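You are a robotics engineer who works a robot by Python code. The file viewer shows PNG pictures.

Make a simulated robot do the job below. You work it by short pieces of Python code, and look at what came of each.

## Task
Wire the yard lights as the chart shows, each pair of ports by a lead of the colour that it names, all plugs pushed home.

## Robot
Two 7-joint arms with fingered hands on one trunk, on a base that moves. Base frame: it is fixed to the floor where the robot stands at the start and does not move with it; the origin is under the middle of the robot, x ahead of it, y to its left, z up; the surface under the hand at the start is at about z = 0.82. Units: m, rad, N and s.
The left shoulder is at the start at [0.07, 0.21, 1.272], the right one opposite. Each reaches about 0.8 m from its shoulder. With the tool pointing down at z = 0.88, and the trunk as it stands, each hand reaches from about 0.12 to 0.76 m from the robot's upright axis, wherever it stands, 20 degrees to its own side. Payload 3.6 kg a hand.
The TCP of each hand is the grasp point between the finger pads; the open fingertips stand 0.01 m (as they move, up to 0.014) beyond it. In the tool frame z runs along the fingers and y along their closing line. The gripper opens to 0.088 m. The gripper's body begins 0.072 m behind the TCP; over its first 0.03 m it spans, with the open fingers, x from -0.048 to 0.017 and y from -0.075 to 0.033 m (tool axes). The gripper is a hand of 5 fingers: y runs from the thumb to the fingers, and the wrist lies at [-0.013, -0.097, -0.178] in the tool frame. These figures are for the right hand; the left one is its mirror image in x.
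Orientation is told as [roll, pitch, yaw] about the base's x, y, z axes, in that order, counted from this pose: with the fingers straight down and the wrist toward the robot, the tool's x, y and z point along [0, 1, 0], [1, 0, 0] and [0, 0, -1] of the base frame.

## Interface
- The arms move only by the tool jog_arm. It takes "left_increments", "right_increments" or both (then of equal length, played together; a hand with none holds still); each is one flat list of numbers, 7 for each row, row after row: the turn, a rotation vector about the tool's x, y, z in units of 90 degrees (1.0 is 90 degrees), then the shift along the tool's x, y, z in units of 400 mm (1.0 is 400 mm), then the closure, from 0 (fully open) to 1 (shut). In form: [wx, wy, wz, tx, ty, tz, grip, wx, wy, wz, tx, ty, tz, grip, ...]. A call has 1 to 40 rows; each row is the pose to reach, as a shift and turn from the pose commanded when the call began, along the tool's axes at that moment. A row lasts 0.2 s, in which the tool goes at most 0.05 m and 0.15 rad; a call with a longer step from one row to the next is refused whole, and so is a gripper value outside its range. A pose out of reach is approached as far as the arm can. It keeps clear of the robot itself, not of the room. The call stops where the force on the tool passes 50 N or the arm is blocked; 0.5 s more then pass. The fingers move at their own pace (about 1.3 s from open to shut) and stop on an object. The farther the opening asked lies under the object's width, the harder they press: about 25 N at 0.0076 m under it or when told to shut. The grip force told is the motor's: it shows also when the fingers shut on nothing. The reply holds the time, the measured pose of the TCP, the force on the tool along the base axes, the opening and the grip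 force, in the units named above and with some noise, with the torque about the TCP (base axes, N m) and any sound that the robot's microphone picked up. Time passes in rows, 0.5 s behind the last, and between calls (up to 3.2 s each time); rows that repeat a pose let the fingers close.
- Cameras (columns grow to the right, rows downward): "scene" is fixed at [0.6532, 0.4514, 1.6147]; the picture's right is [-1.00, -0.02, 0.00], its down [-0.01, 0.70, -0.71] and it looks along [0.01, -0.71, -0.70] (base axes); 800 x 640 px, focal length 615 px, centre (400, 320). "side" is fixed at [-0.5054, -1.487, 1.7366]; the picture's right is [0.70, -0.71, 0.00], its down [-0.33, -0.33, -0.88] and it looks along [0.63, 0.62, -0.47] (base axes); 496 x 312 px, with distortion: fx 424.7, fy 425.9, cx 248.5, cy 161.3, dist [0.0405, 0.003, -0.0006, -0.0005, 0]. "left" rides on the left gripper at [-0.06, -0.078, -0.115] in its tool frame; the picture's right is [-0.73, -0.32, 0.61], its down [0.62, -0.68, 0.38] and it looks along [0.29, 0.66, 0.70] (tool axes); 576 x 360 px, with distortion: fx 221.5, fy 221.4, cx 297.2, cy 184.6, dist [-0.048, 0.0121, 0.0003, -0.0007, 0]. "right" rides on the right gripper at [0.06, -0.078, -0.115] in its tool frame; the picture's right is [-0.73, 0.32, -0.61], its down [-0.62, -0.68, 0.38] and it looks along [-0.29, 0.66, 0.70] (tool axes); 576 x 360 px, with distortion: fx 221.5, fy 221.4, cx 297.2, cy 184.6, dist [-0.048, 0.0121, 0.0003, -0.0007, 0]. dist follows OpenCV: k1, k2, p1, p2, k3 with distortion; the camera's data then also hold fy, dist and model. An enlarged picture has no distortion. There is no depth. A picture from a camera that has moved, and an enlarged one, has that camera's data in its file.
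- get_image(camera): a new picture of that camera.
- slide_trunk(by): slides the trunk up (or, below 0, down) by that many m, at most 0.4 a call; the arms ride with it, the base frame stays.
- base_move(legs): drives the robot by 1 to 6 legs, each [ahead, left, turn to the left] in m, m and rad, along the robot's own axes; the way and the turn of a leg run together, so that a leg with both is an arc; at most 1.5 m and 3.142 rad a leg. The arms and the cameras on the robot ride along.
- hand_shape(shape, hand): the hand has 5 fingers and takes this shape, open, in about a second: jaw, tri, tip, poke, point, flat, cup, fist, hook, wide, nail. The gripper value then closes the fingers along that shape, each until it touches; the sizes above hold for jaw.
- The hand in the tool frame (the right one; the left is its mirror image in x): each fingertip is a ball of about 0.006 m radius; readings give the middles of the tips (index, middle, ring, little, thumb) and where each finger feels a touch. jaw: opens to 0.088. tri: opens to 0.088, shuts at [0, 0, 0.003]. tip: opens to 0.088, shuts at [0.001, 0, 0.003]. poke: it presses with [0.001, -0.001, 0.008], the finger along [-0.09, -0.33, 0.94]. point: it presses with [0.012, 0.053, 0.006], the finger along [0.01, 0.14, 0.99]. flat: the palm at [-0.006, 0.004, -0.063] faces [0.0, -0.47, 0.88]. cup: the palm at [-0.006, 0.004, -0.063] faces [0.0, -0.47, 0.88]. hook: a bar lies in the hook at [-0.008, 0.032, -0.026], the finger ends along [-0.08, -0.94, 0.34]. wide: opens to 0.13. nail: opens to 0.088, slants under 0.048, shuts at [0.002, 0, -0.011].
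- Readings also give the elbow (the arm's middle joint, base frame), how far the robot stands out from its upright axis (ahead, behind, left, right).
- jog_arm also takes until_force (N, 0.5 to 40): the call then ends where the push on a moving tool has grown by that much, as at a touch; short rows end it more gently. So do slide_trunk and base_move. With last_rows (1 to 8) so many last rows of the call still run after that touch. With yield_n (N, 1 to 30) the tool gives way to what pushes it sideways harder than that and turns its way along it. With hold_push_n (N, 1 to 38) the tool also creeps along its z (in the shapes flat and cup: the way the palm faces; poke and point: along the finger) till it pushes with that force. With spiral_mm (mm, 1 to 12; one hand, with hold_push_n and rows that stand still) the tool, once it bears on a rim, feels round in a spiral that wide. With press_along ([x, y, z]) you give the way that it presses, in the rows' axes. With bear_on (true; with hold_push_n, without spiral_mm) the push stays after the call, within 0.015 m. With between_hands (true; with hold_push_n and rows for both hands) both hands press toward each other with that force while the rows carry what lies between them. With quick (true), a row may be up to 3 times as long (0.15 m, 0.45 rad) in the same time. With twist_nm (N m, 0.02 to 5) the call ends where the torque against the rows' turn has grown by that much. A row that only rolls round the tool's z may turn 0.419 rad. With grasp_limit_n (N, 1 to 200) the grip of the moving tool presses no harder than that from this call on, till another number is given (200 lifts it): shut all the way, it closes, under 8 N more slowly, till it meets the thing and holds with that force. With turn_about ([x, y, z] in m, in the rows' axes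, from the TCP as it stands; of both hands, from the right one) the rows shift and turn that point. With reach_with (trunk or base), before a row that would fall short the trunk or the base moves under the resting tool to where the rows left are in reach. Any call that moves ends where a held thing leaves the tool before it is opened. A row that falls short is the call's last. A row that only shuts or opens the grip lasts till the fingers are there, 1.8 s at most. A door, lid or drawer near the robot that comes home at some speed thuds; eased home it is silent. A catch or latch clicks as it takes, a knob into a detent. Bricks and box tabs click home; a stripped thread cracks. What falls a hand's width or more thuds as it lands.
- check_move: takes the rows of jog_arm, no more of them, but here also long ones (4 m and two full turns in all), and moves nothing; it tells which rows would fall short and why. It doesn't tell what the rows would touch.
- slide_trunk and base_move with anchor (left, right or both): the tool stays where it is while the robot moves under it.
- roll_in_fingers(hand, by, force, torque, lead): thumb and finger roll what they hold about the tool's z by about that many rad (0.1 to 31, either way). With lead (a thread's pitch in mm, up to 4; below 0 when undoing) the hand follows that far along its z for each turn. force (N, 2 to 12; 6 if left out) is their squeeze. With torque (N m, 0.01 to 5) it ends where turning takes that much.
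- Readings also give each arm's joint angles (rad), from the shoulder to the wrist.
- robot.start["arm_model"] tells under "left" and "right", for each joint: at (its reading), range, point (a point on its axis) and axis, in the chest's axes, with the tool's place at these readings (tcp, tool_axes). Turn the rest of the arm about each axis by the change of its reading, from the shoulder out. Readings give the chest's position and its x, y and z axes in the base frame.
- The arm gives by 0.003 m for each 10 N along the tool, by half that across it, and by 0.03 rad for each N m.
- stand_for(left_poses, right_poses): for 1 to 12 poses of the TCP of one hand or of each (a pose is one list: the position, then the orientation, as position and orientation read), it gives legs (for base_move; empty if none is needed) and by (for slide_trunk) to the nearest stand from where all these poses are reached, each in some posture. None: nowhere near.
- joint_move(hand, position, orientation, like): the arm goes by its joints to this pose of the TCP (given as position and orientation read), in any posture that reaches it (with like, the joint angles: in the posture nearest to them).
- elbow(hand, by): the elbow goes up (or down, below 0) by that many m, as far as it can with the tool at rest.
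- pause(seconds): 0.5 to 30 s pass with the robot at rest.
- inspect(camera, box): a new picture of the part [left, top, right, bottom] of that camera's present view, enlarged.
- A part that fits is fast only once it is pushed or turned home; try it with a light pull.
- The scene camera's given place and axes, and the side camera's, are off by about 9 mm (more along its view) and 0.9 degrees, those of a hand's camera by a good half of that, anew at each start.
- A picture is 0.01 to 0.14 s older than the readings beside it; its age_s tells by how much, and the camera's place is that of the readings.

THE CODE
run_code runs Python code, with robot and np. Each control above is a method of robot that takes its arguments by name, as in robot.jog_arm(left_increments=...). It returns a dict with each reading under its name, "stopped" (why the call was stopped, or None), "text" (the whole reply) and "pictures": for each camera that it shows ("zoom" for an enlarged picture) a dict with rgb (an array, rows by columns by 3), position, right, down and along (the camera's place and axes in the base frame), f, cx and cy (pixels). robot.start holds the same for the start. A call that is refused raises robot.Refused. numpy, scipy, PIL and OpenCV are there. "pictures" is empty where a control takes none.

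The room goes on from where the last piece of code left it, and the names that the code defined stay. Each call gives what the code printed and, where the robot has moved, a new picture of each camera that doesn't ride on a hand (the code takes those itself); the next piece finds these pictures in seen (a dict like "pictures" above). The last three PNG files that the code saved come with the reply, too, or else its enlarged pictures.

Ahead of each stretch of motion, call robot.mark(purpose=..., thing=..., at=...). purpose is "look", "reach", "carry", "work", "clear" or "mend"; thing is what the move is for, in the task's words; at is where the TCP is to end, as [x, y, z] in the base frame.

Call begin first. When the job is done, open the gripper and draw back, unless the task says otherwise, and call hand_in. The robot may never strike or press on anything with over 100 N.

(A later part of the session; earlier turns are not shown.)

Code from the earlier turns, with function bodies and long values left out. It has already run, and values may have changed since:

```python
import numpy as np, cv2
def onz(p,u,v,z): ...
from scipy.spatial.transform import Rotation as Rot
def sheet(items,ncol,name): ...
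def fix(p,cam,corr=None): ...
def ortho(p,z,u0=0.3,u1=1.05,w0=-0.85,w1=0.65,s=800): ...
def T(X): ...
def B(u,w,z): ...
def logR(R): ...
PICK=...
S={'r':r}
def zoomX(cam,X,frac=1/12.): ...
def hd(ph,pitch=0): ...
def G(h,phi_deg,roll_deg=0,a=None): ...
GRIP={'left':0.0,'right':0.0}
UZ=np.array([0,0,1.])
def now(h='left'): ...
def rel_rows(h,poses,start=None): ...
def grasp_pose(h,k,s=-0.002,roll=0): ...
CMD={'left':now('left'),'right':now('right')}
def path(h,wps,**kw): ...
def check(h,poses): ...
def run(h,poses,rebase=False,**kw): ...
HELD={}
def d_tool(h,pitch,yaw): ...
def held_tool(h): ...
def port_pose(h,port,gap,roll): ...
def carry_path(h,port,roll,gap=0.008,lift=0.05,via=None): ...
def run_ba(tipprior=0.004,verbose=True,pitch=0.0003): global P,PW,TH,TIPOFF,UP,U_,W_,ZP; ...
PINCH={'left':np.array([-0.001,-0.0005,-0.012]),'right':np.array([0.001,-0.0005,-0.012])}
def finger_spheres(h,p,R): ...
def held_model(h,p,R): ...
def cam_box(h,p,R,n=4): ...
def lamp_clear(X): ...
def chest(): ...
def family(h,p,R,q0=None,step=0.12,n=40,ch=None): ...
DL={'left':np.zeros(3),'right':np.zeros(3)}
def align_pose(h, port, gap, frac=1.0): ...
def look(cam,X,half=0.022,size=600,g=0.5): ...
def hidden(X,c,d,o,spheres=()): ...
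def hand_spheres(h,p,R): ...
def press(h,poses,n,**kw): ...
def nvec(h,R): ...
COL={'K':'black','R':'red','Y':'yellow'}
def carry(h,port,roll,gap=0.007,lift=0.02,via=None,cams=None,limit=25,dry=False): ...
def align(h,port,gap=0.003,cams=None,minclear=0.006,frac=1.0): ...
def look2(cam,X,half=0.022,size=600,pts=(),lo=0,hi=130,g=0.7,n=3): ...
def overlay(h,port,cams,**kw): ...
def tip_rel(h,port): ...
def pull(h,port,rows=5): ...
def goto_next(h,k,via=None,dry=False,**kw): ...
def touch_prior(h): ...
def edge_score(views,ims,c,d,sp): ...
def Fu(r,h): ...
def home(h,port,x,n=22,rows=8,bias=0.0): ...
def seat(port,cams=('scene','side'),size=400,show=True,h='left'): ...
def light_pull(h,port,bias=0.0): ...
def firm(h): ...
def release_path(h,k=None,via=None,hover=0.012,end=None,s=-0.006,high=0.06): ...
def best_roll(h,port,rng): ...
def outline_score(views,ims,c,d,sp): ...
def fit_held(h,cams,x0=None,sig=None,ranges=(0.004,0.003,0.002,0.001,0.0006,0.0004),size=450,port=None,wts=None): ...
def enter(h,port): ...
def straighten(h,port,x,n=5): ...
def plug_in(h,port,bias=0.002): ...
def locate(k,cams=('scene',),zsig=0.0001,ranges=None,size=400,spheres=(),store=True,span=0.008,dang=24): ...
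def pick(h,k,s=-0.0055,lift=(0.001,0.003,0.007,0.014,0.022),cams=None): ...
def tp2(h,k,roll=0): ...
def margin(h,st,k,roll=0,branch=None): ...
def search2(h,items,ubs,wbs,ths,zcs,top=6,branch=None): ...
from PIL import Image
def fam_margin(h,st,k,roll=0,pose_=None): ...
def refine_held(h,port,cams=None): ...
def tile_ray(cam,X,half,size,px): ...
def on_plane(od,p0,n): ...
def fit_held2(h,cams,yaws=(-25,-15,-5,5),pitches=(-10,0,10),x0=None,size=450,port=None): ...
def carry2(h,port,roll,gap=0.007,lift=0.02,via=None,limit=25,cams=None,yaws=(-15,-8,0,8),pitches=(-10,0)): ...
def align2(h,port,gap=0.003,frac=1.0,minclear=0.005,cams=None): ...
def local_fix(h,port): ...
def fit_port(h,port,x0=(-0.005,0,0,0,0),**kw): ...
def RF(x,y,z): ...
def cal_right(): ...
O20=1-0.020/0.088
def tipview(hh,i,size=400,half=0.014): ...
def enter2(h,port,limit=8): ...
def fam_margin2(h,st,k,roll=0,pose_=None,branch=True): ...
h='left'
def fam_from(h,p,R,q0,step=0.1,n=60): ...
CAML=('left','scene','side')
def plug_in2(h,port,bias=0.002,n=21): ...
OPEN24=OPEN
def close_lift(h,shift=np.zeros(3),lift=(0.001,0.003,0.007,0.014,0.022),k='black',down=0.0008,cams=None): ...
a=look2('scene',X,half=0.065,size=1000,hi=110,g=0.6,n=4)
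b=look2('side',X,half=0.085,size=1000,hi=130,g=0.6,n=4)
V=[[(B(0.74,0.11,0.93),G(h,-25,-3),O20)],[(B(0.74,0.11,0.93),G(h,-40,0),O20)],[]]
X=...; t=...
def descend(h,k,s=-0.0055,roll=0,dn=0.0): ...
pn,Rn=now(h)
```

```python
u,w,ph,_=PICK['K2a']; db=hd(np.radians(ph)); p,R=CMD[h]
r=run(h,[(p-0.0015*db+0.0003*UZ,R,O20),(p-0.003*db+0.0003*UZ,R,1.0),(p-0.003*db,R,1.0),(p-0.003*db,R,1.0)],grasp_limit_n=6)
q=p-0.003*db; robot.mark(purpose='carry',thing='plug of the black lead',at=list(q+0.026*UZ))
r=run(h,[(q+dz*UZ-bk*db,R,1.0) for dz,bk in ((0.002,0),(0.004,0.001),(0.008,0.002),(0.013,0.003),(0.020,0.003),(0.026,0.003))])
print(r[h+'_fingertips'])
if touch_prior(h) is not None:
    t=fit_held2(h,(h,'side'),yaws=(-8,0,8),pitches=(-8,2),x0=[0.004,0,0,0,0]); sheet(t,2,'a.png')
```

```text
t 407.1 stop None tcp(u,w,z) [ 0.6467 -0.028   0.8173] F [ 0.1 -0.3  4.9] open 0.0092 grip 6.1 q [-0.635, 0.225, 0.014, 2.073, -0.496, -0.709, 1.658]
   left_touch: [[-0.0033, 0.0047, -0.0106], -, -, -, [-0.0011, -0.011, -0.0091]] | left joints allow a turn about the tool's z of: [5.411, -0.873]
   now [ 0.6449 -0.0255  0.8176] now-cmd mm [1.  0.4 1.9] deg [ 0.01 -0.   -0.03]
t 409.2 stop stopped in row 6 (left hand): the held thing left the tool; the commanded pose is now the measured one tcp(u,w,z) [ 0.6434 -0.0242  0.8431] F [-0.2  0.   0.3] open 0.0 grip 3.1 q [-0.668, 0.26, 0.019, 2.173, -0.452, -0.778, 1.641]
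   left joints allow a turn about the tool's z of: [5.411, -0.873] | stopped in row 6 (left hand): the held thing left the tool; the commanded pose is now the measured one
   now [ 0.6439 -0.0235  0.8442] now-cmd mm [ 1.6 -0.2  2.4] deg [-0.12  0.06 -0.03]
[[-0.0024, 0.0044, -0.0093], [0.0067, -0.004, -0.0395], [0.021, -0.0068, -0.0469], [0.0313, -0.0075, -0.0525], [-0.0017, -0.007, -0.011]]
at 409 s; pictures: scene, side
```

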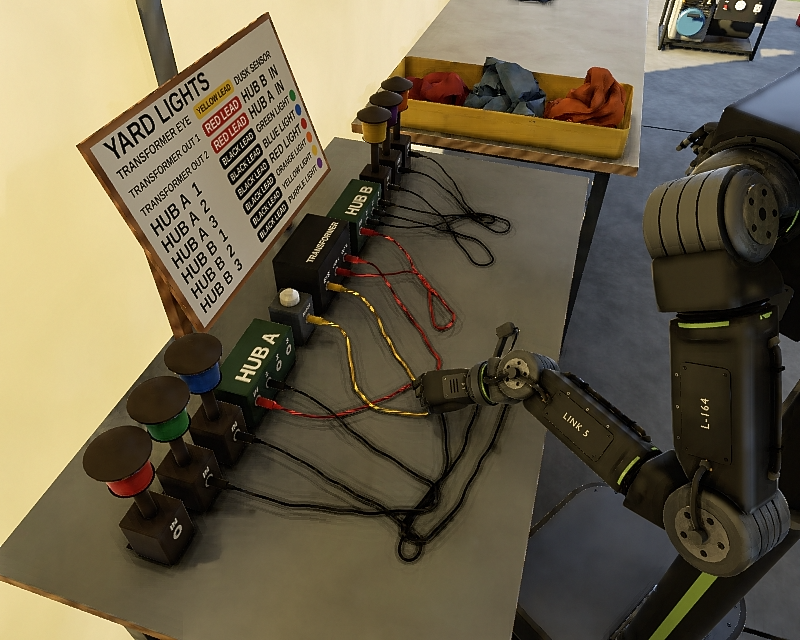

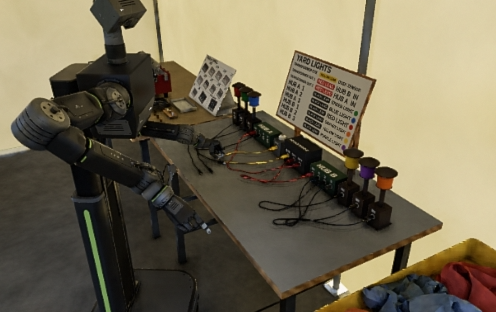

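```python
print(S['r']['text'][-300:])
pn,Rn=now(h); X=B(0.642,-0.026,0.8275)
a=np.asarray(zoomX(h,X,frac=1/5.)['rgb']); 
t=[cv2.resize(a,(800,500))[:,150:650],look2('side',X,half=0.05,size=500,hi=160)]
t+=locate('K2a',(h,'side'),size=500,spheres=finger_spheres(h,pn,Rn),dang=24,span=0.012,store=False)
sheet(t,2,'a.png')
```

```text
[0.1548, -0.1384, -0.845]
stands out: [0.407, 0.267, 0.355, 0.577]
chest position: [0.16, -0.142, 1.2765]
chest axes: [[0.6642, -0.7475, -0.0003], [0.7475, 0.6642, 0.0009], [-0.0004, -0.0009, 1.0]]
stopped in row 6 (left hand): the held thing left the tool; the commanded pose is now the measured one
K2a ('left', 'side') [ 0.6369 -0.03    0.826 ] -58.5 score 3.42
at 409 s; pictures: a.png
```

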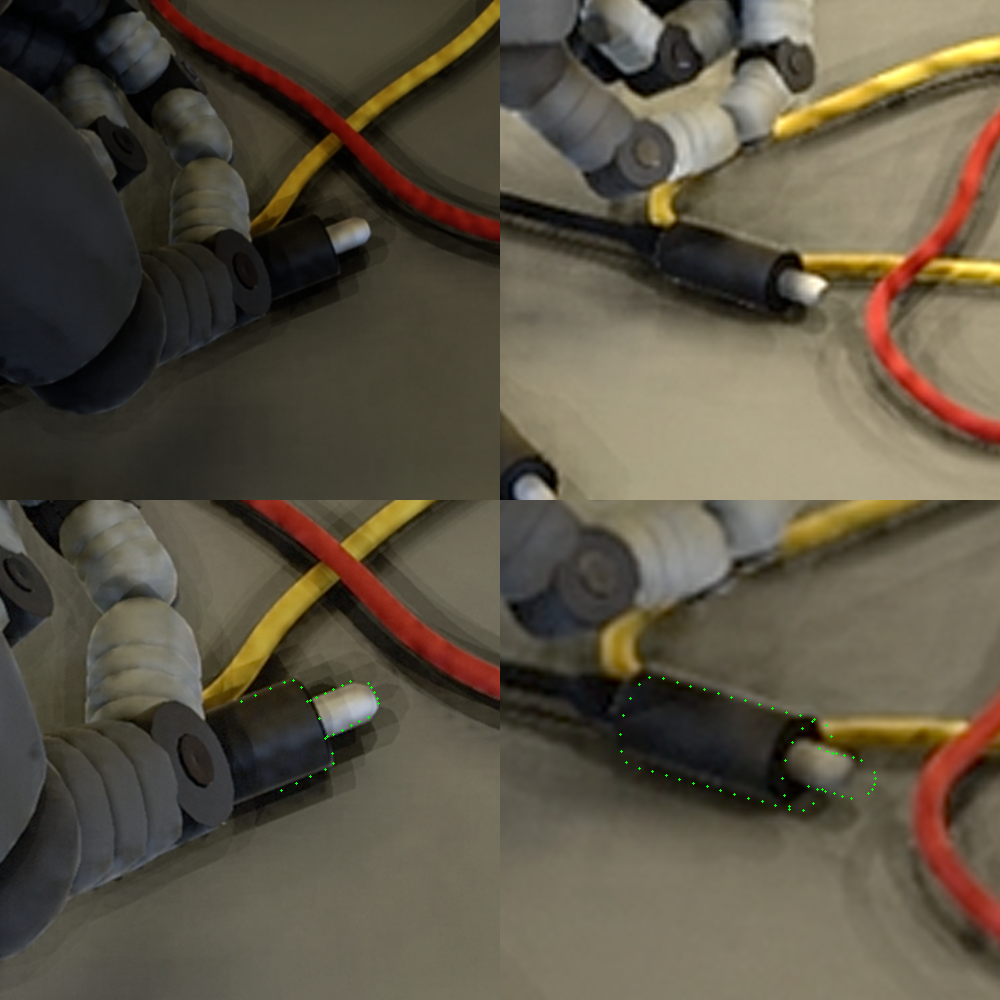

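```python
PICK['K2a']=(0.6362,-0.0292,-59,0.8275)
pg,Rg=grasp_pose(h,'K2a',s=-0.0055); pg[2]+=0.0013
robot.mark(purpose='mend',thing='plug of the black lead that slipped',at=list(pg))
GRIP[h]=O20; ps=path(h,[(pg+0.018*UZ,Rg,O20)],vp=0.005,vr=0.05,ease=False); ps+=[ps[-1]]*2
r=run(h,ps); pn,Rn=now(h)
t=locate('K2a',(h,),size=600,spheres=finger_spheres(h,pn,Rn),dang=12,span=0.004)
u,w,ph,_=PICK['K2a']; cb=B(u,w,0.8275); db=hd(np.radians(ph)); nb=np.cross(UZ,db); ft=np.array(r[h+'_fingertips'])
for i in (0,4): X=pn+Rn@ft[i]-cb; print(i,'s',round(X@db,4),'n',round(X@nb,4),'z',round(X[2],4))
z=fix(zoomX(h,cb,frac=1/6.),h); rgb=np.asarray(z['rgb']).astype(float); m=(rgb[...,0]>1.6*rgb[...,2]+5)&(rgb[...,1]>0.6*rgb[...,0])&(rgb[...,1]>1.5*rgb[...,2])
yy,xx=np.nonzero(m); pts=np.array([onz(z,x_,y_,0.8240) for x_,y_ in zip(xx[::5],yy[::5])])-cb; s_=pts@db; n_=pts@nb
for a in np.arange(-0.03,0.02,0.005):
    k=(s_>a-0.002)&(s_<a+0.002)&(n_<0.03)&(n_>0)
    if k.sum()>3: print('s',round(a,3),'n range',np.percentile(n_[k],[5,95]).round(4))
sheet(t+[look2('side',cb,half=0.05,size=600,hi=160)],2,'a.png')
```

```text
t 410.4 stop None tcp(u,w,z) [ 0.6377 -0.0307  0.8348] F [-0.8  0.1  0.1] open 0.0197 grip 0.0 q [-0.637, 0.222, 0.012, 2.171, -0.391, -0.871, 1.644]
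   left_mean force: [0.08, 0.15, 0.03] | right_mean force: [0.0, 0.0, 0.38] | left joints allow a turn about the tool's z of: [5.585, -0.698]
   now [ 0.6386 -0.0298  0.834 ] now-cmd mm [ 1.9 -0.7 -2.2] deg [ 0.22 -0.14 -0.02]
K2a ('left',) [ 0.6379 -0.0284  0.8275] -66.2 score 1.64
0 s -0.0038 n 0.0157 z 0.0162
4 s -0.001 n -0.0168 z 0.0163
s -0.02 n range [0.0057 0.0114]
s -0.015 n range [0.0056 0.0136]
s -0.01 n range [0.0072 0.0239]
s -0.005 n range [0.0076 0.0212]
s 0.0 n range [0.0071 0.0131]
s 0.005 n range [0.0068 0.0144]
s 0.01 n range [0.0046 0.0181]
s 0.015 n range [0.007 0.022]
at 410 s; pictures: scene, side, a.png
```

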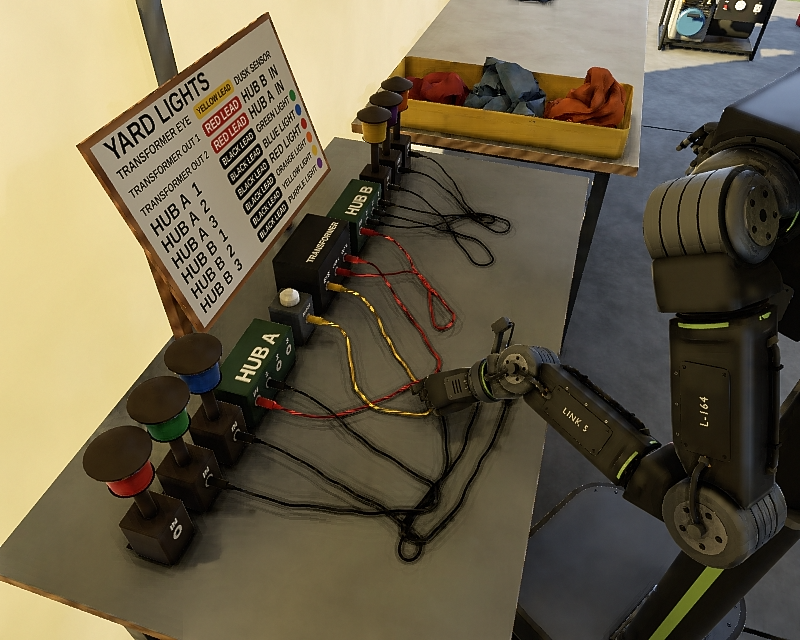

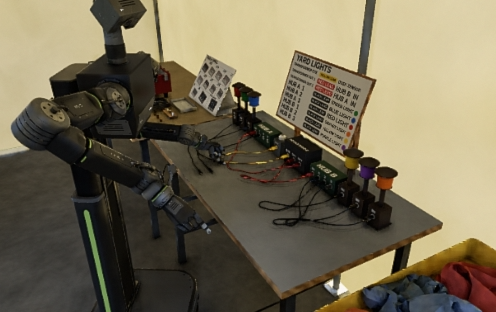

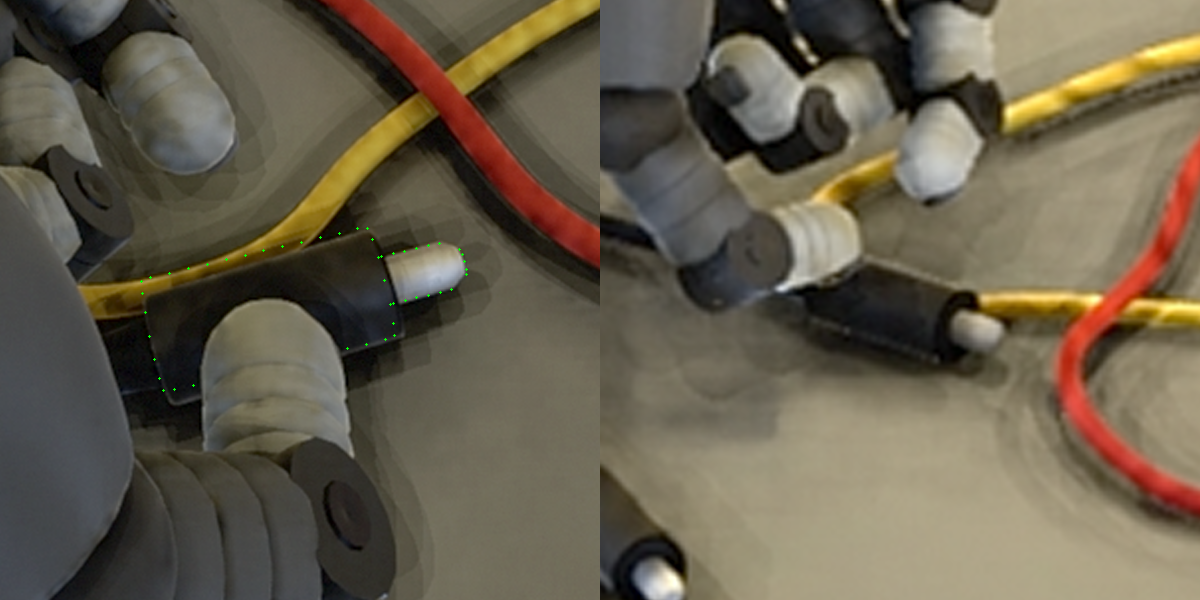

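```python
PICK['K2a']=(0.6375,-0.0287,-60.5,0.8275); u,w,ph,_=PICK['K2a']; cb=B(u,w,0.8275); db=hd(np.radians(ph)); nb=np.cross(UZ,db)
pn,Rn=now(h); pc,Rc=CMD[h]; X=pn+Rn@ft[0]-cb; s0,n0,z0=X@db,X@nb,X[2]; print(s0,n0,z0)
keys=[(0.0155,0.011),(0.0145,0.0068),(0.012,0.0058),(0.008,0.0056),(0.004,0.0055),(0.0,0.0055),(-0.004,0.0055),(-0.0055,0.0055),(-0.0055,0.0055)]
ps=[(pc+(n_-n0)*nb+(-0.004-s0)*db+(z_-z0)*UZ,Rc,O20) for n_,z_ in keys]
c=check(h,ps); print(c[:100])
if c=='every row is in reach':
    r=run(h,ps,until_force=4.0); pn,Rn=now(h); ft=np.array(r[h+'_fingertips'])
    X=T(cb-0.014*nb); PICK['K2a']=(X[0],X[1],ph,0.8275)
    t=locate('K2a',(h,),size=600,spheres=finger_spheres(h,pn,Rn),dang=12,span=0.008)+[look2('side',pn+Rn@PINCH[h],half=0.05,size=600,hi=160)]; sheet(t,2,'a.png')
    u,w,ph,_=PICK['K2a']; cb=B(u,w,0.8275); db=hd(np.radians(ph)); nb=np.cross(UZ,db)
    for i in (0,4): X=pn+Rn@ft[i]-cb; print(i,'s',round(X@db,4),'n',round(X@nb,4),'z',round(X[2],4))
    Image.fromarray(np.asarray(zoomX(h,cb+0.012*nb,frac=1/5.)['rgb'])).resize((1152,720)).save('b.png')
```

```text
-0.0022691620411513756 0.01650641188541516 0.016152648453423013
every row is in reach
t 412.4 stop None tcp(u,w,z) [ 0.6178 -0.0376  0.8241] F [ 0.4 -0.4  0. ] open 0.0197 grip 0.2 q [-0.668, 0.225, -0.052, 2.161, -0.49, -0.86, 1.738]
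   left joints allow a turn about the tool's z of: [5.76, -0.698]
   now [ 0.6166 -0.0385  0.8237] now-cmd mm [-0.1 -0.  -1.9] deg [ 0.15 -0.09 -0.04]
K2a ('left',) [ 0.6207 -0.0354  0.8275] -68.7 score 1.72
0 s -0.0046 n 0.0104 z 0.0058
4 s -0.0004 n -0.0219 z 0.006
at 412 s; pictures: scene, side, a.png, b.png
```

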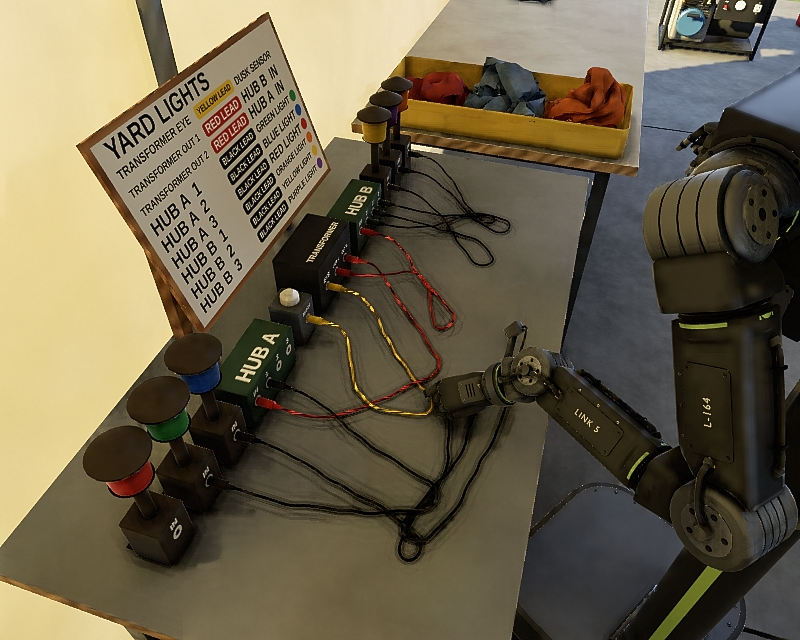

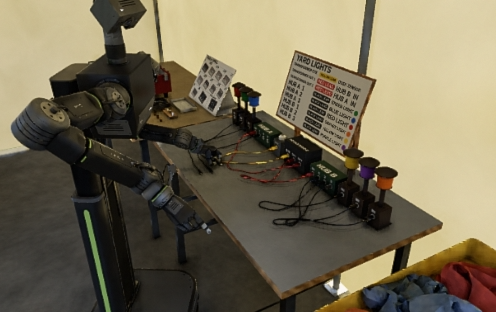

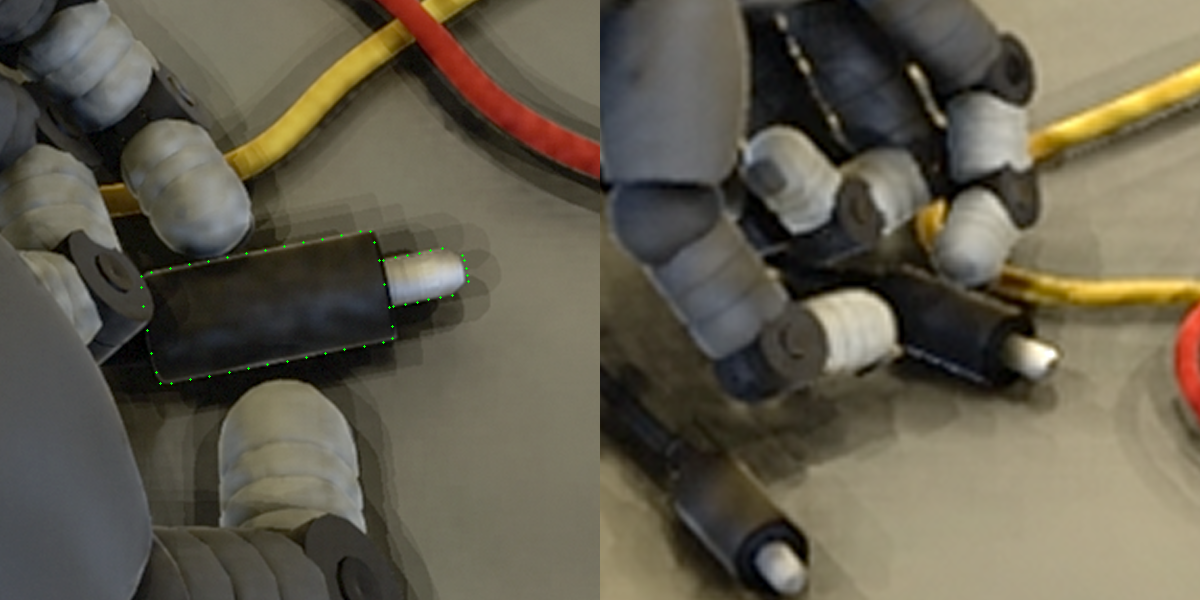

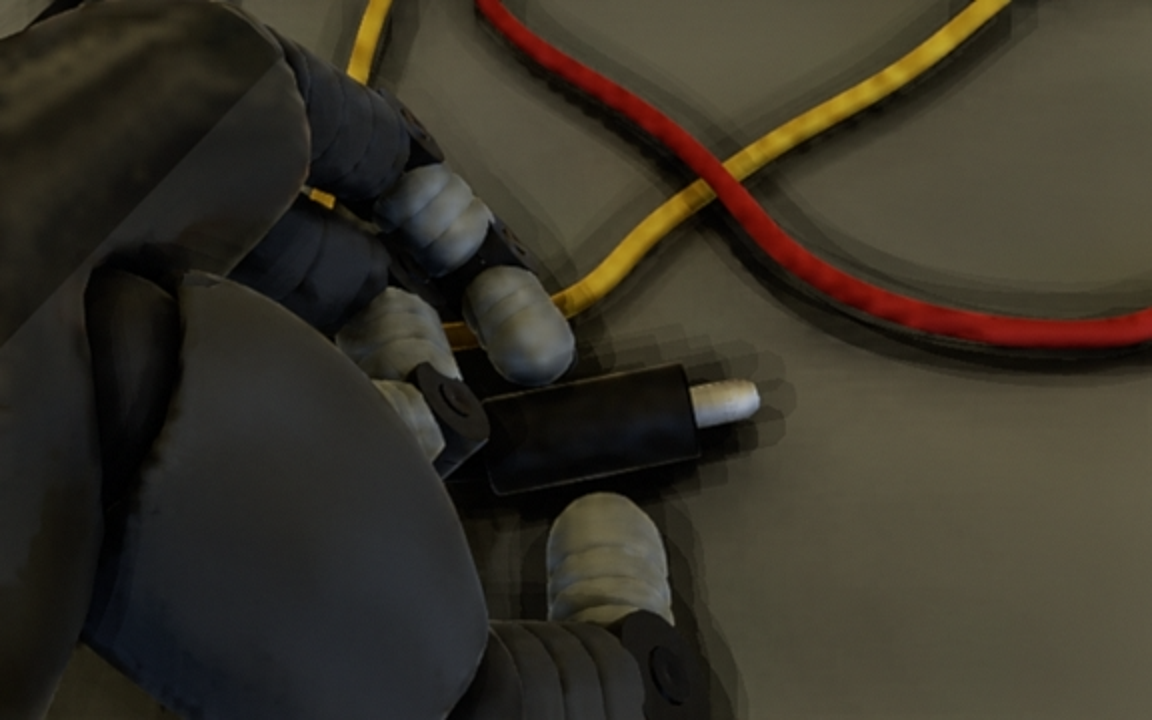

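```python
dz=descend(h,'K2a',s=-0.006,roll=0,dn=-0.0015)
if dz<0.0015:
    t=close_lift(h,down=0.0012 if S['r']['stopped'] else 0.0)
    if t: sheet(t,2,'a.png')
```

```text
t 414.2 stop stopped in row 6 (left hand): the force on the tool changed by as much as was asked; the commanded pose now lies on the row's line, as far along as the tool got tcp(u,w,z) [ 0.6201 -0.0344  0.8166] F [ 0.6 -1.   1.2] open 0.0202 grip 0.2 q [-0.682, 0.374, -0.051, 2.135, -0.344, -0.759, 1.681]
   left_touch: [-, [0.0103, 0.005, -0.0196], -, -, -] | left joints allow a turn about the tool's z of: [5.411, -0.873] | stopped in row 6 (left hand): the force on the tool changed by as much as was asked; the commanded pose now lies on the row's line, as far along as the tool got
   now [ 0.6203 -0.0354  0.8195] now-cmd mm [0.6 0.  5.3] deg [0.3  0.21 0.22]
touch height 1.3
0 s -0.004 n 0.0164 z 0.003
4 s -0.0043 n -0.0175 z 0.0025
t 415.9 stop None tcp(u,w,z) [ 0.6203 -0.0351  0.8161] F [ 1.1 -0.1  1.2] open 0.0124 grip 4.2 q [-0.681, 0.374, -0.051, 2.129, -0.346, -0.754, 1.681]
   left_mean force: [0.17, 0.01, 2.7] | left_touch: [[-0.0025, 0.0078, -0.0111], -, -, -, [-0.0038, -0.005, -0.012]] | right_mean force: [0.05, -0.14, 0.12] | left joints allow a turn about the tool's z of: [5.411, -0.873]
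   now [ 0.6202 -0.0344  0.8155] now-cmd mm [-0.2  1.  -2.8] deg [ 0.02  0.13 -0.08]
t 417.5 stop None tcp(u,w,z) [ 0.621  -0.0342  0.8373] F [ 1.  -0.3 -0.1] open 0.0116 grip 2.9 q [-0.7, 0.393, -0.035, 2.208, -0.309, -0.813, 1.66]
   left_touch: [[-0.0016, 0.0076, -0.0101], -, -, -, [-0.0022, -0.0054, -0.0118]] | left joints allow a turn about the tool's z of: [5.411, -0.698]
   now [ 0.6189 -0.0341  0.8377] now-cmd mm [-1.4  1.3 -2.5] deg [ 0.    0.18 -0.01]
[(4.13, -11.0, -5.0), (4.1, -11.0, -4.0), (3.47, 4.0, 4.0), (3.47, 4.0, 4.0), (2.97, -10.0, -15.0)]
held [4.2 2.6 1.8] [-11.4  -4.8] tip [ 0.6278 -0.0557  0.8543] dir [ 0.282 -0.941  0.19 ]
at 417 s; pictures: scene, side, a.png
```

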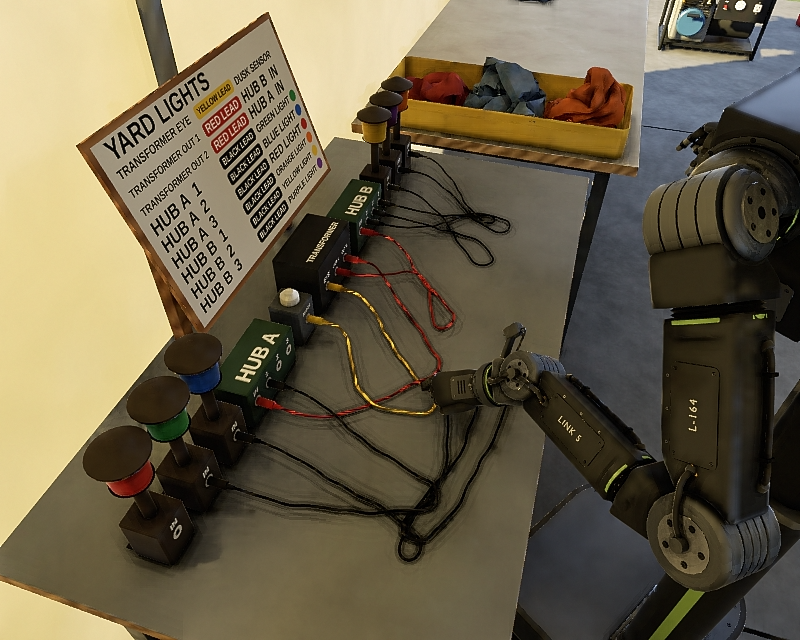

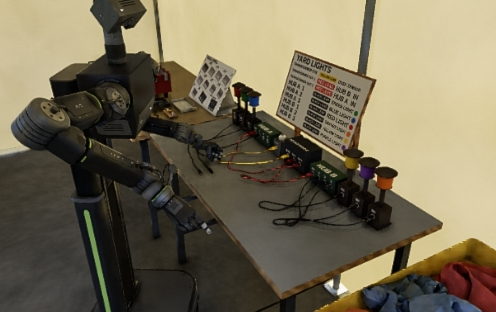

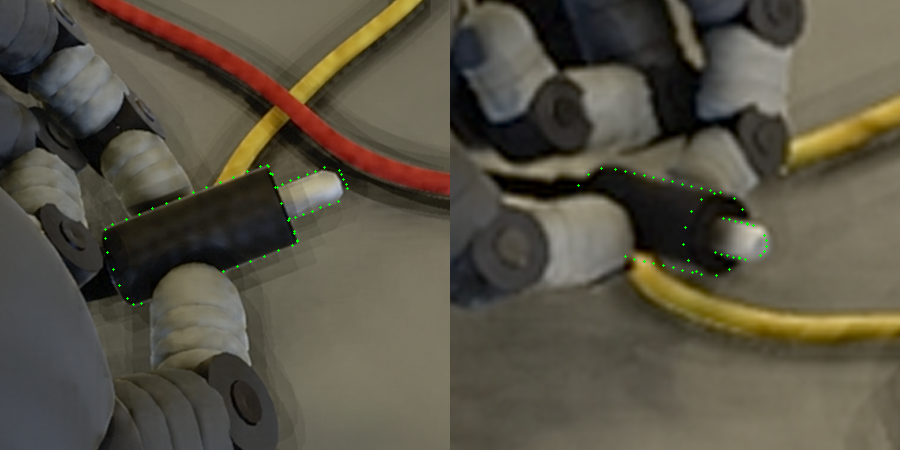

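```python
HELD[h]=np.array([0.0045,0.001,0.0018,np.radians(-6),np.radians(-2)])
for ro,via in ((7,[(B(0.72,0.0,0.89),G(h,-28,2))]),(4,[(B(0.72,0.0,0.89),G(h,-28,2))]),(4,[(B(0.75,0.0,0.89),G(h,-45,0))])):
    t=carry2(h,'A2',ro,gap=0.007,lift=0.02,via=via,limit=18,cams=CAML,yaws=(-10,-2,6),pitches=(-12,-2))
    if t or S['r']['t']>418: break
if t: sheet(t+[cv2.resize(x,(450,450)) for x in overlay(h,'A2',CAML,size=500)],3,'a.png')
```

```text
15 every row is in reach lamp clearance 202
t 421.5 stop None tcp(u,w,z) [0.8577 0.0252 0.8529] F [1.  0.5 0.1] open 0.0093 grip 8.7 q [0.387, -0.051, 0.4, 1.295, -1.049, -1.407, 1.977]
   left_touch: [[-0.0023, 0.0079, -0.0107], -, -, -, [-0.0033, -0.0047, -0.0119]] | left joints allow a turn about the tool's z of: [2.618, -2.443]
   now [0.8571 0.0239 0.8528] now-cmd mm [-0.7 -1.2 -2.2] deg [-0.04  0.02 -0.32]
[-0.0016, 0.011, -0.0109] [-0.0029, -0.0088, -0.0126]
rings {'AIN': 14, 'A1': 16, 'A2': 48, 'A3': 48} DL mm [0.  0.8 0.2] res 0.16
[(5.05, -10.0, -1.0), (5.04, -10.0, -1.0), (4.98, -9.0, -0.0), (3.57, -5.0, -10.0), (3.56, -5.0, -10.0)]
held [3.6 2.4 3.2] [-10.2  -1. ] tip [-8.6  0.9  1.5] dir [0.997 0.003 0.074]
at 421 s; pictures: scene, side, a.png
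```

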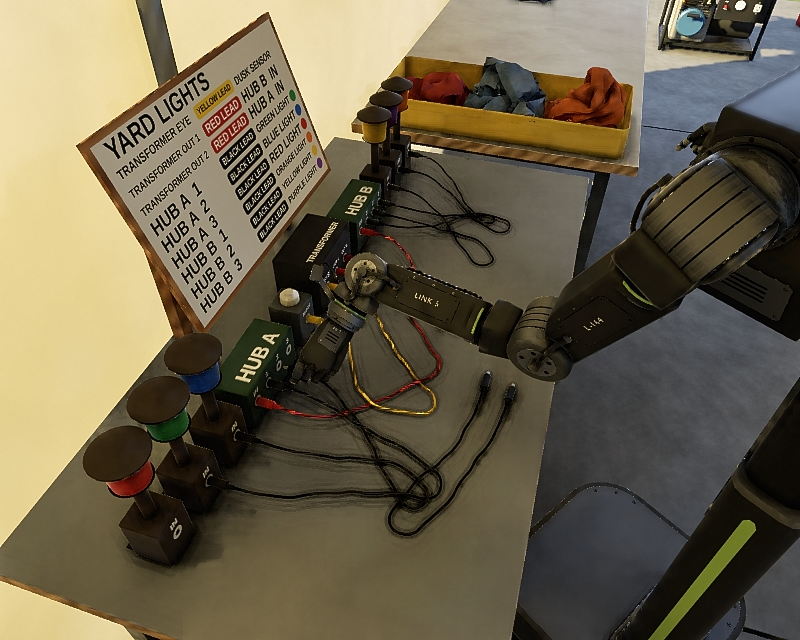

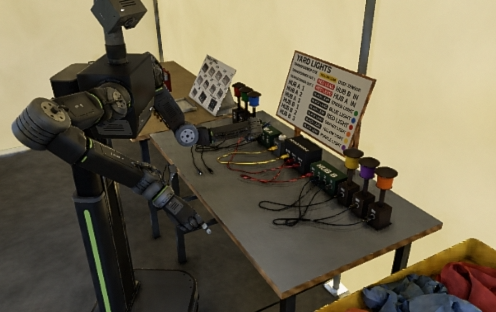

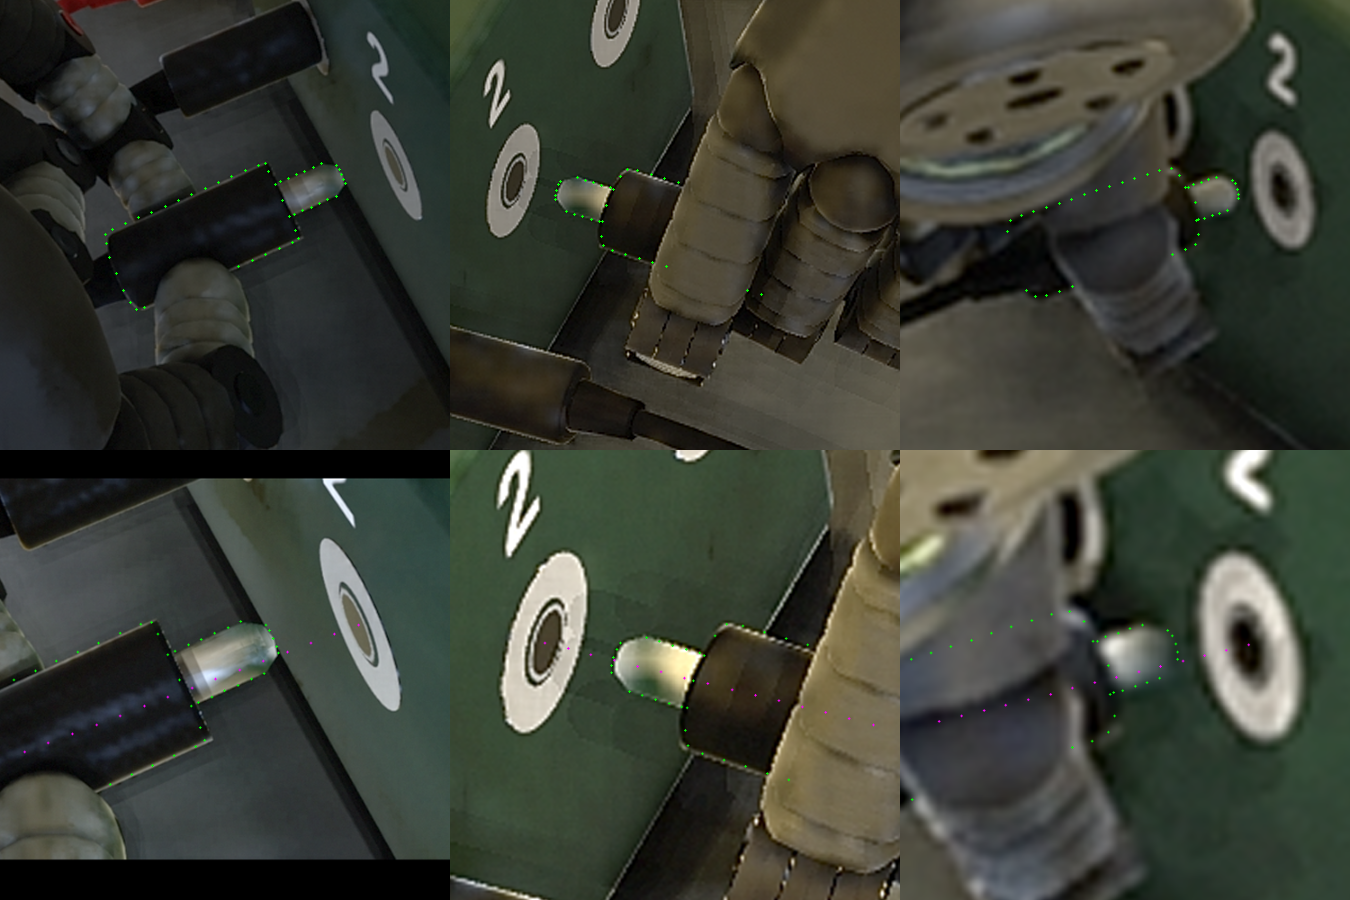

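```python
t=align2(h,'A2',frac=0.0,cams=CAML); sheet(t,3,'b.png')
tp,d=tip_rel(h,'A2')
if np.hypot(tp[1],tp[2])<0.002: plug_in2(h,'A2')
```

```text
frac 0.0 clear 204 4
t 422.4 stop None tcp(u,w,z) [0.8618 0.0235 0.8513] F [-0.8 -0.5 -0.9] open 0.0093 grip 8.3 q [0.405, -0.044, 0.4, 1.264, -1.051, -1.401, 1.99]
   left_mean force: [-0.12, 0.06, -0.28] | left_touch: [[-0.0017, 0.0072, -0.0108], -, -, -, [-0.0037, -0.0042, -0.0125]] | right_mean force: [-0.29, -0.08, 0.24] | left joints allow a turn about the tool's z of: [2.618, -2.094]
   now [0.8605 0.0235 0.8505] now-cmd mm [-2.8 -0.7 -2.9] deg [-0.13  0.02 -0.27]
rings {'AIN': 15, 'A1': 14, 'A2': 48, 'A3': 48} DL mm [ 1.6 -0.1  1.6] res 0.12
[(4.57, -11.0, -1.0), (4.56, -11.0, -1.0), (4.56, -11.0, -1.0), (4.56, -11.0, -1.0), (4.55, -11.0, -1.0)]
held [3.9 2.4 3.1] [-10.9  -1.1] tip [-3.3 -0.4  0.9] dir [0.996 0.    0.086]
t 424.0 stop stopped in row 6 (left hand): the force on the tool changed by as much as was asked; the commanded pose now lies on the row's line, as far along as the tool got tcp(u,w,z) [0.8692 0.0241 0.8516] F [-0.5 -0.1  0.2] open 0.0092 grip 18.5 q [0.426, -0.03, 0.403, 1.23, -1.049, -1.395, 1.995]
   left_touch: [[-0.0024, 0.0088, -0.0108], -, -, -, [-0.002, -0.0038, -0.0118]] | left joints allow a turn about the tool's z of: [2.618, -1.92] | stopped in row 6 (left hand): the force on the tool changed by as much as was asked; the commanded pose now lies on the row's line, as far along as the tool got
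   now [0.8683 0.0243 0.8518] now-cmd mm [-8.1 -0.3 -3.1] deg [-0.12  0.1  -0.28]
rings {'AIN': 17, 'A1': 15, 'A2': 21, 'A3': 48} DL mm [ 0.9 -0.1  0.9] res 0.13
scan -6.5 gap,w,z mm [-6.43  0.02 -0.12] yaw,pitch [-1.1  2.2] body centre rel mm [-19.9   0.4  -0.9]
t 425.9 stop None tcp(u,w,z) [0.8787 0.0237 0.8526] F [-13.2   2.8  -2.4] open 0.0092 grip 24.8 q [0.468, -0.012, 0.403, 1.164, -1.052, -1.389, 2.014]
   left_mean force: [-9.22, 5.52, -1.46] | left_touch: [[-0.0027, 0.009, -0.0104], -, -, -, [-0.0019, -0.0033, -0.0116]] | right_mean force: [-0.12, -0.06, 0.17] | left joints allow a turn about the tool's z of: [2.618, -1.745] | heard: snap
   now [0.8773 0.0232 0.8536] now-cmd mm [9.  1.2 1.3] deg [-0.1  -0.07  0.22]
rings {'AIN': 22, 'A1': 17, 'A2': 12, 'A3': 46} DL mm [ 0.9 -0.6  0.8] res 0.14
scan -0.4 gap,w,z mm [-0.26  0.16  0.21] yaw,pitch [-1.   1.7] body centre rel mm [-13.8   0.4  -0.2]
t 426.7 stop None tcp(u,w,z) [0.8773 0.024  0.8533] F [-5.5  1.4 -0.2] open 0.0092 grip 24.7 q [0.466, -0.033, 0.431, 1.18, -1.077, -1.372, 2.0]
   left_touch: [[-0.0038, 0.0085, -0.0106], -, -, -, [-0.0021, -0.0042, -0.0122]] | left joints allow a turn about the tool's z of: [2.618, -1.92]
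   now [0.8779 0.0227 0.8541] now-cmd mm [ 6.9 -1.3  1.3] deg [ 0.09 -0.07 -0.23]
t 427.9 stop None tcp(u,w,z) [0.8769 0.0235 0.8519] F [1.  0.1 1.9] open 0.0091 grip 10.8 q [0.45, -0.024, 0.412, 1.199, -1.058, -1.386, 1.998]
   left_touch: [[-0.0024, 0.008, -0.0119], -, -, -, [-0.0026, -0.0042, -0.0118]] | left joints allow a turn about the tool's z of: [2.618, -1.92]
   now [0.8743 0.023  0.8539] now-cmd mm [-0.5  0.2 -0.3] deg [ 0.03  0.06 -0.16]
rings {'AIN': 21, 'A1': 11, 'A2': 15, 'A3': 48} DL mm [1.4 0.2 0.7] res 0.22
scan 0.0 gap,w,z mm [-0.2   0.03  0.02] yaw,pitch [-2.   1.8] body centre rel mm [-13.7   0.5  -0.4]
OK
at 428 s; pictures: scene, side, b.png, a.png
```

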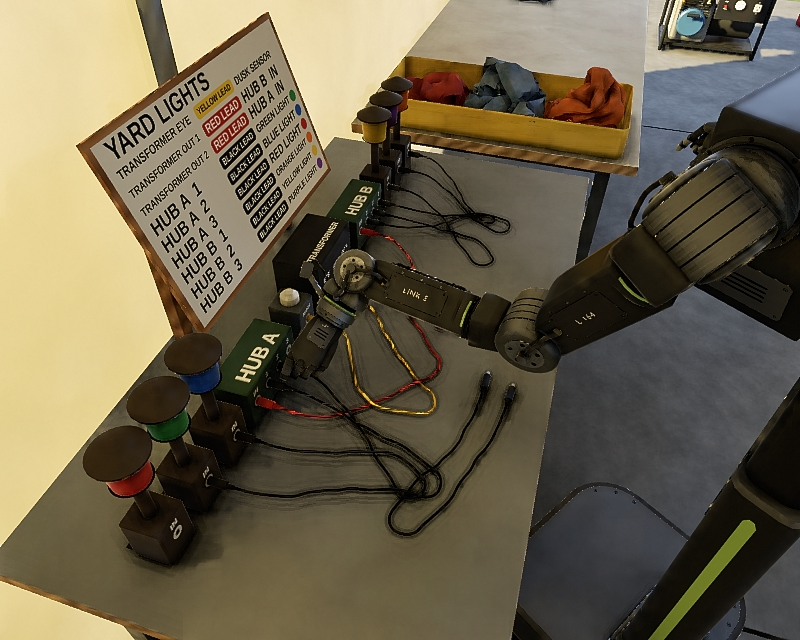

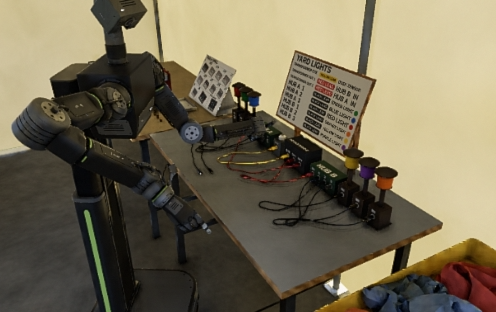

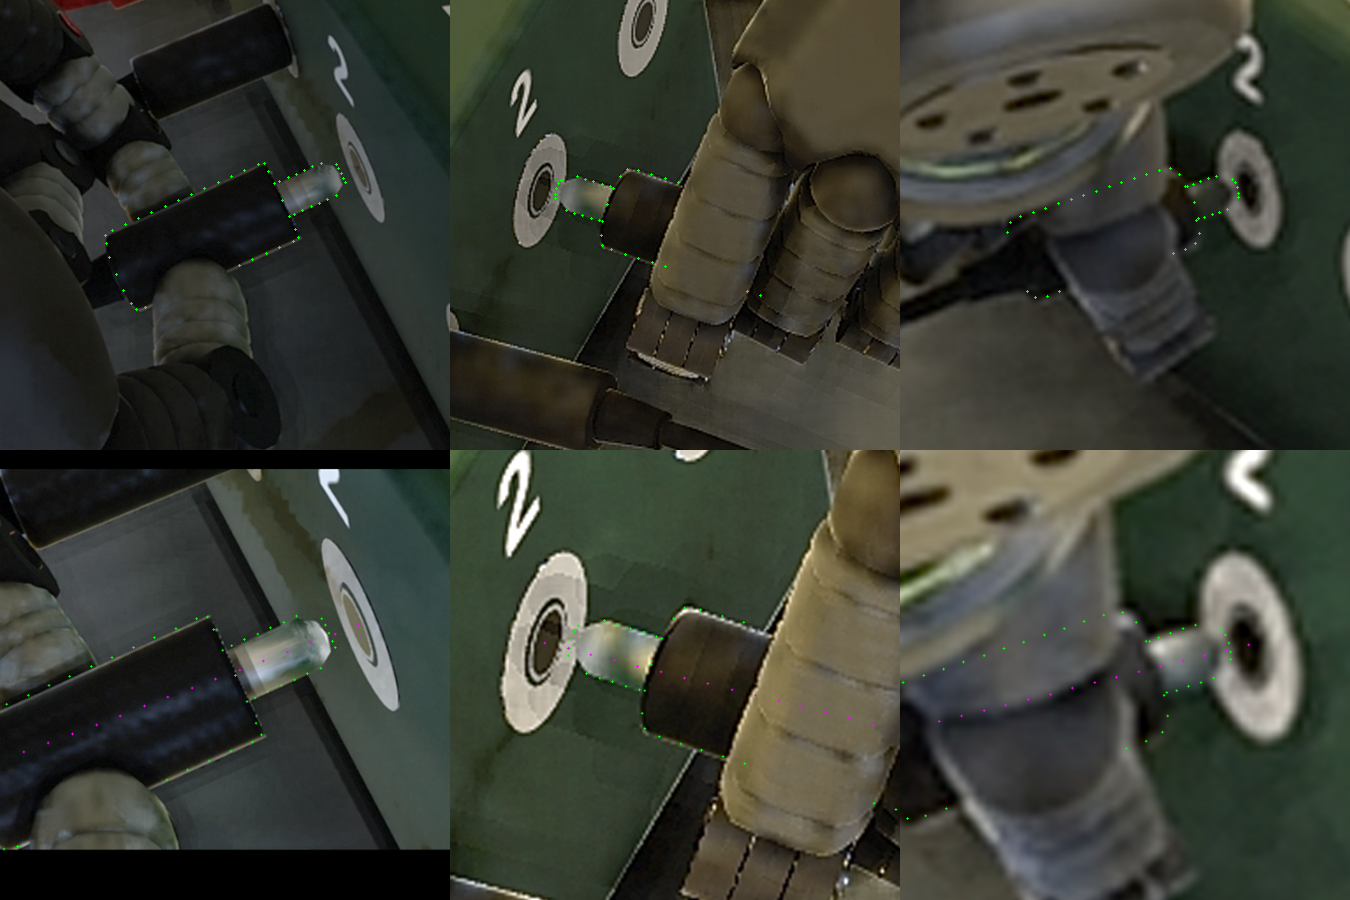

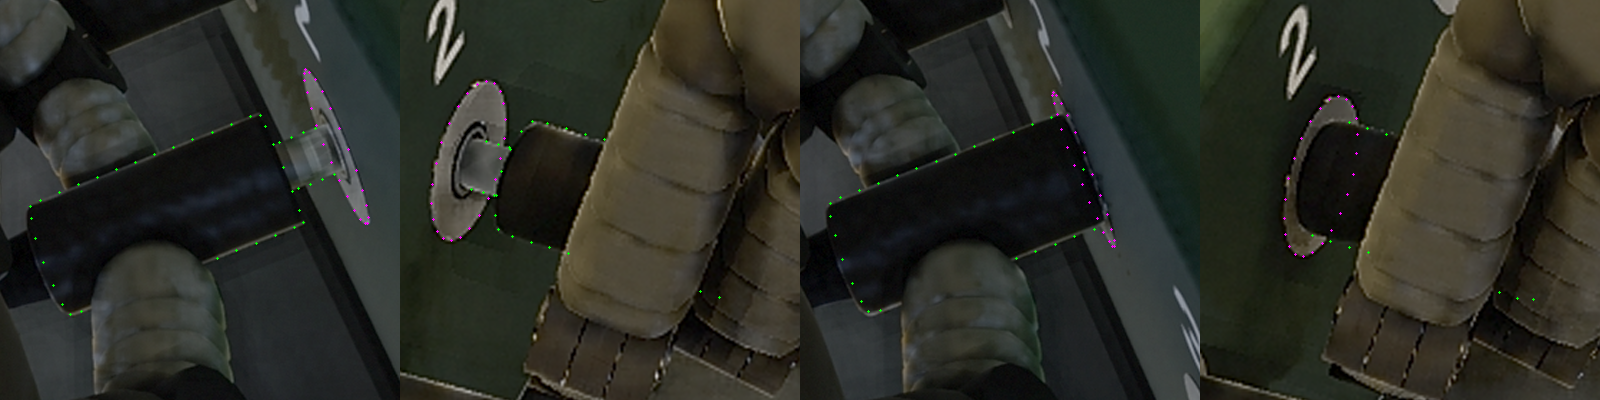

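```python
pic=robot.get_image(camera='scene')['pictures']['scene']; f=fix(pic,'scene')
Image.fromarray(ortho(f,0.826,0.42,0.92,-0.30,0.42,1700)).save('b.png')
for k,uv in (('K3a',(485,383)),('K3b',(510,395))):
    X=T(onz(f,*uv,0.8275)); PICK[k]=(X[0],X[1],-92,0.8275)
t=locate('K3a',('scene','side'),dang=12,span=0.004,size=350)+locate('K3b',('scene','side'),dang=12,span=0.004,size=350)
a=look2('scene',B(0.61,0.15,0.829),half=0.08,size=700,hi=110,g=0.6,n=4)
Image.fromarray(np.hstack([a,np.vstack([np.hstack(t[:2]),np.hstack(t[2:])])])).save('a.png')
```

```text
K3a ('scene', 'side') [ 0.562  -0.0779  0.8279] -90.4 score 4.03
K3b ('scene', 'side') [ 0.5176 -0.0642  0.8276] -92.1 score 4.05
at 428 s; pictures: b.png, a.png
```

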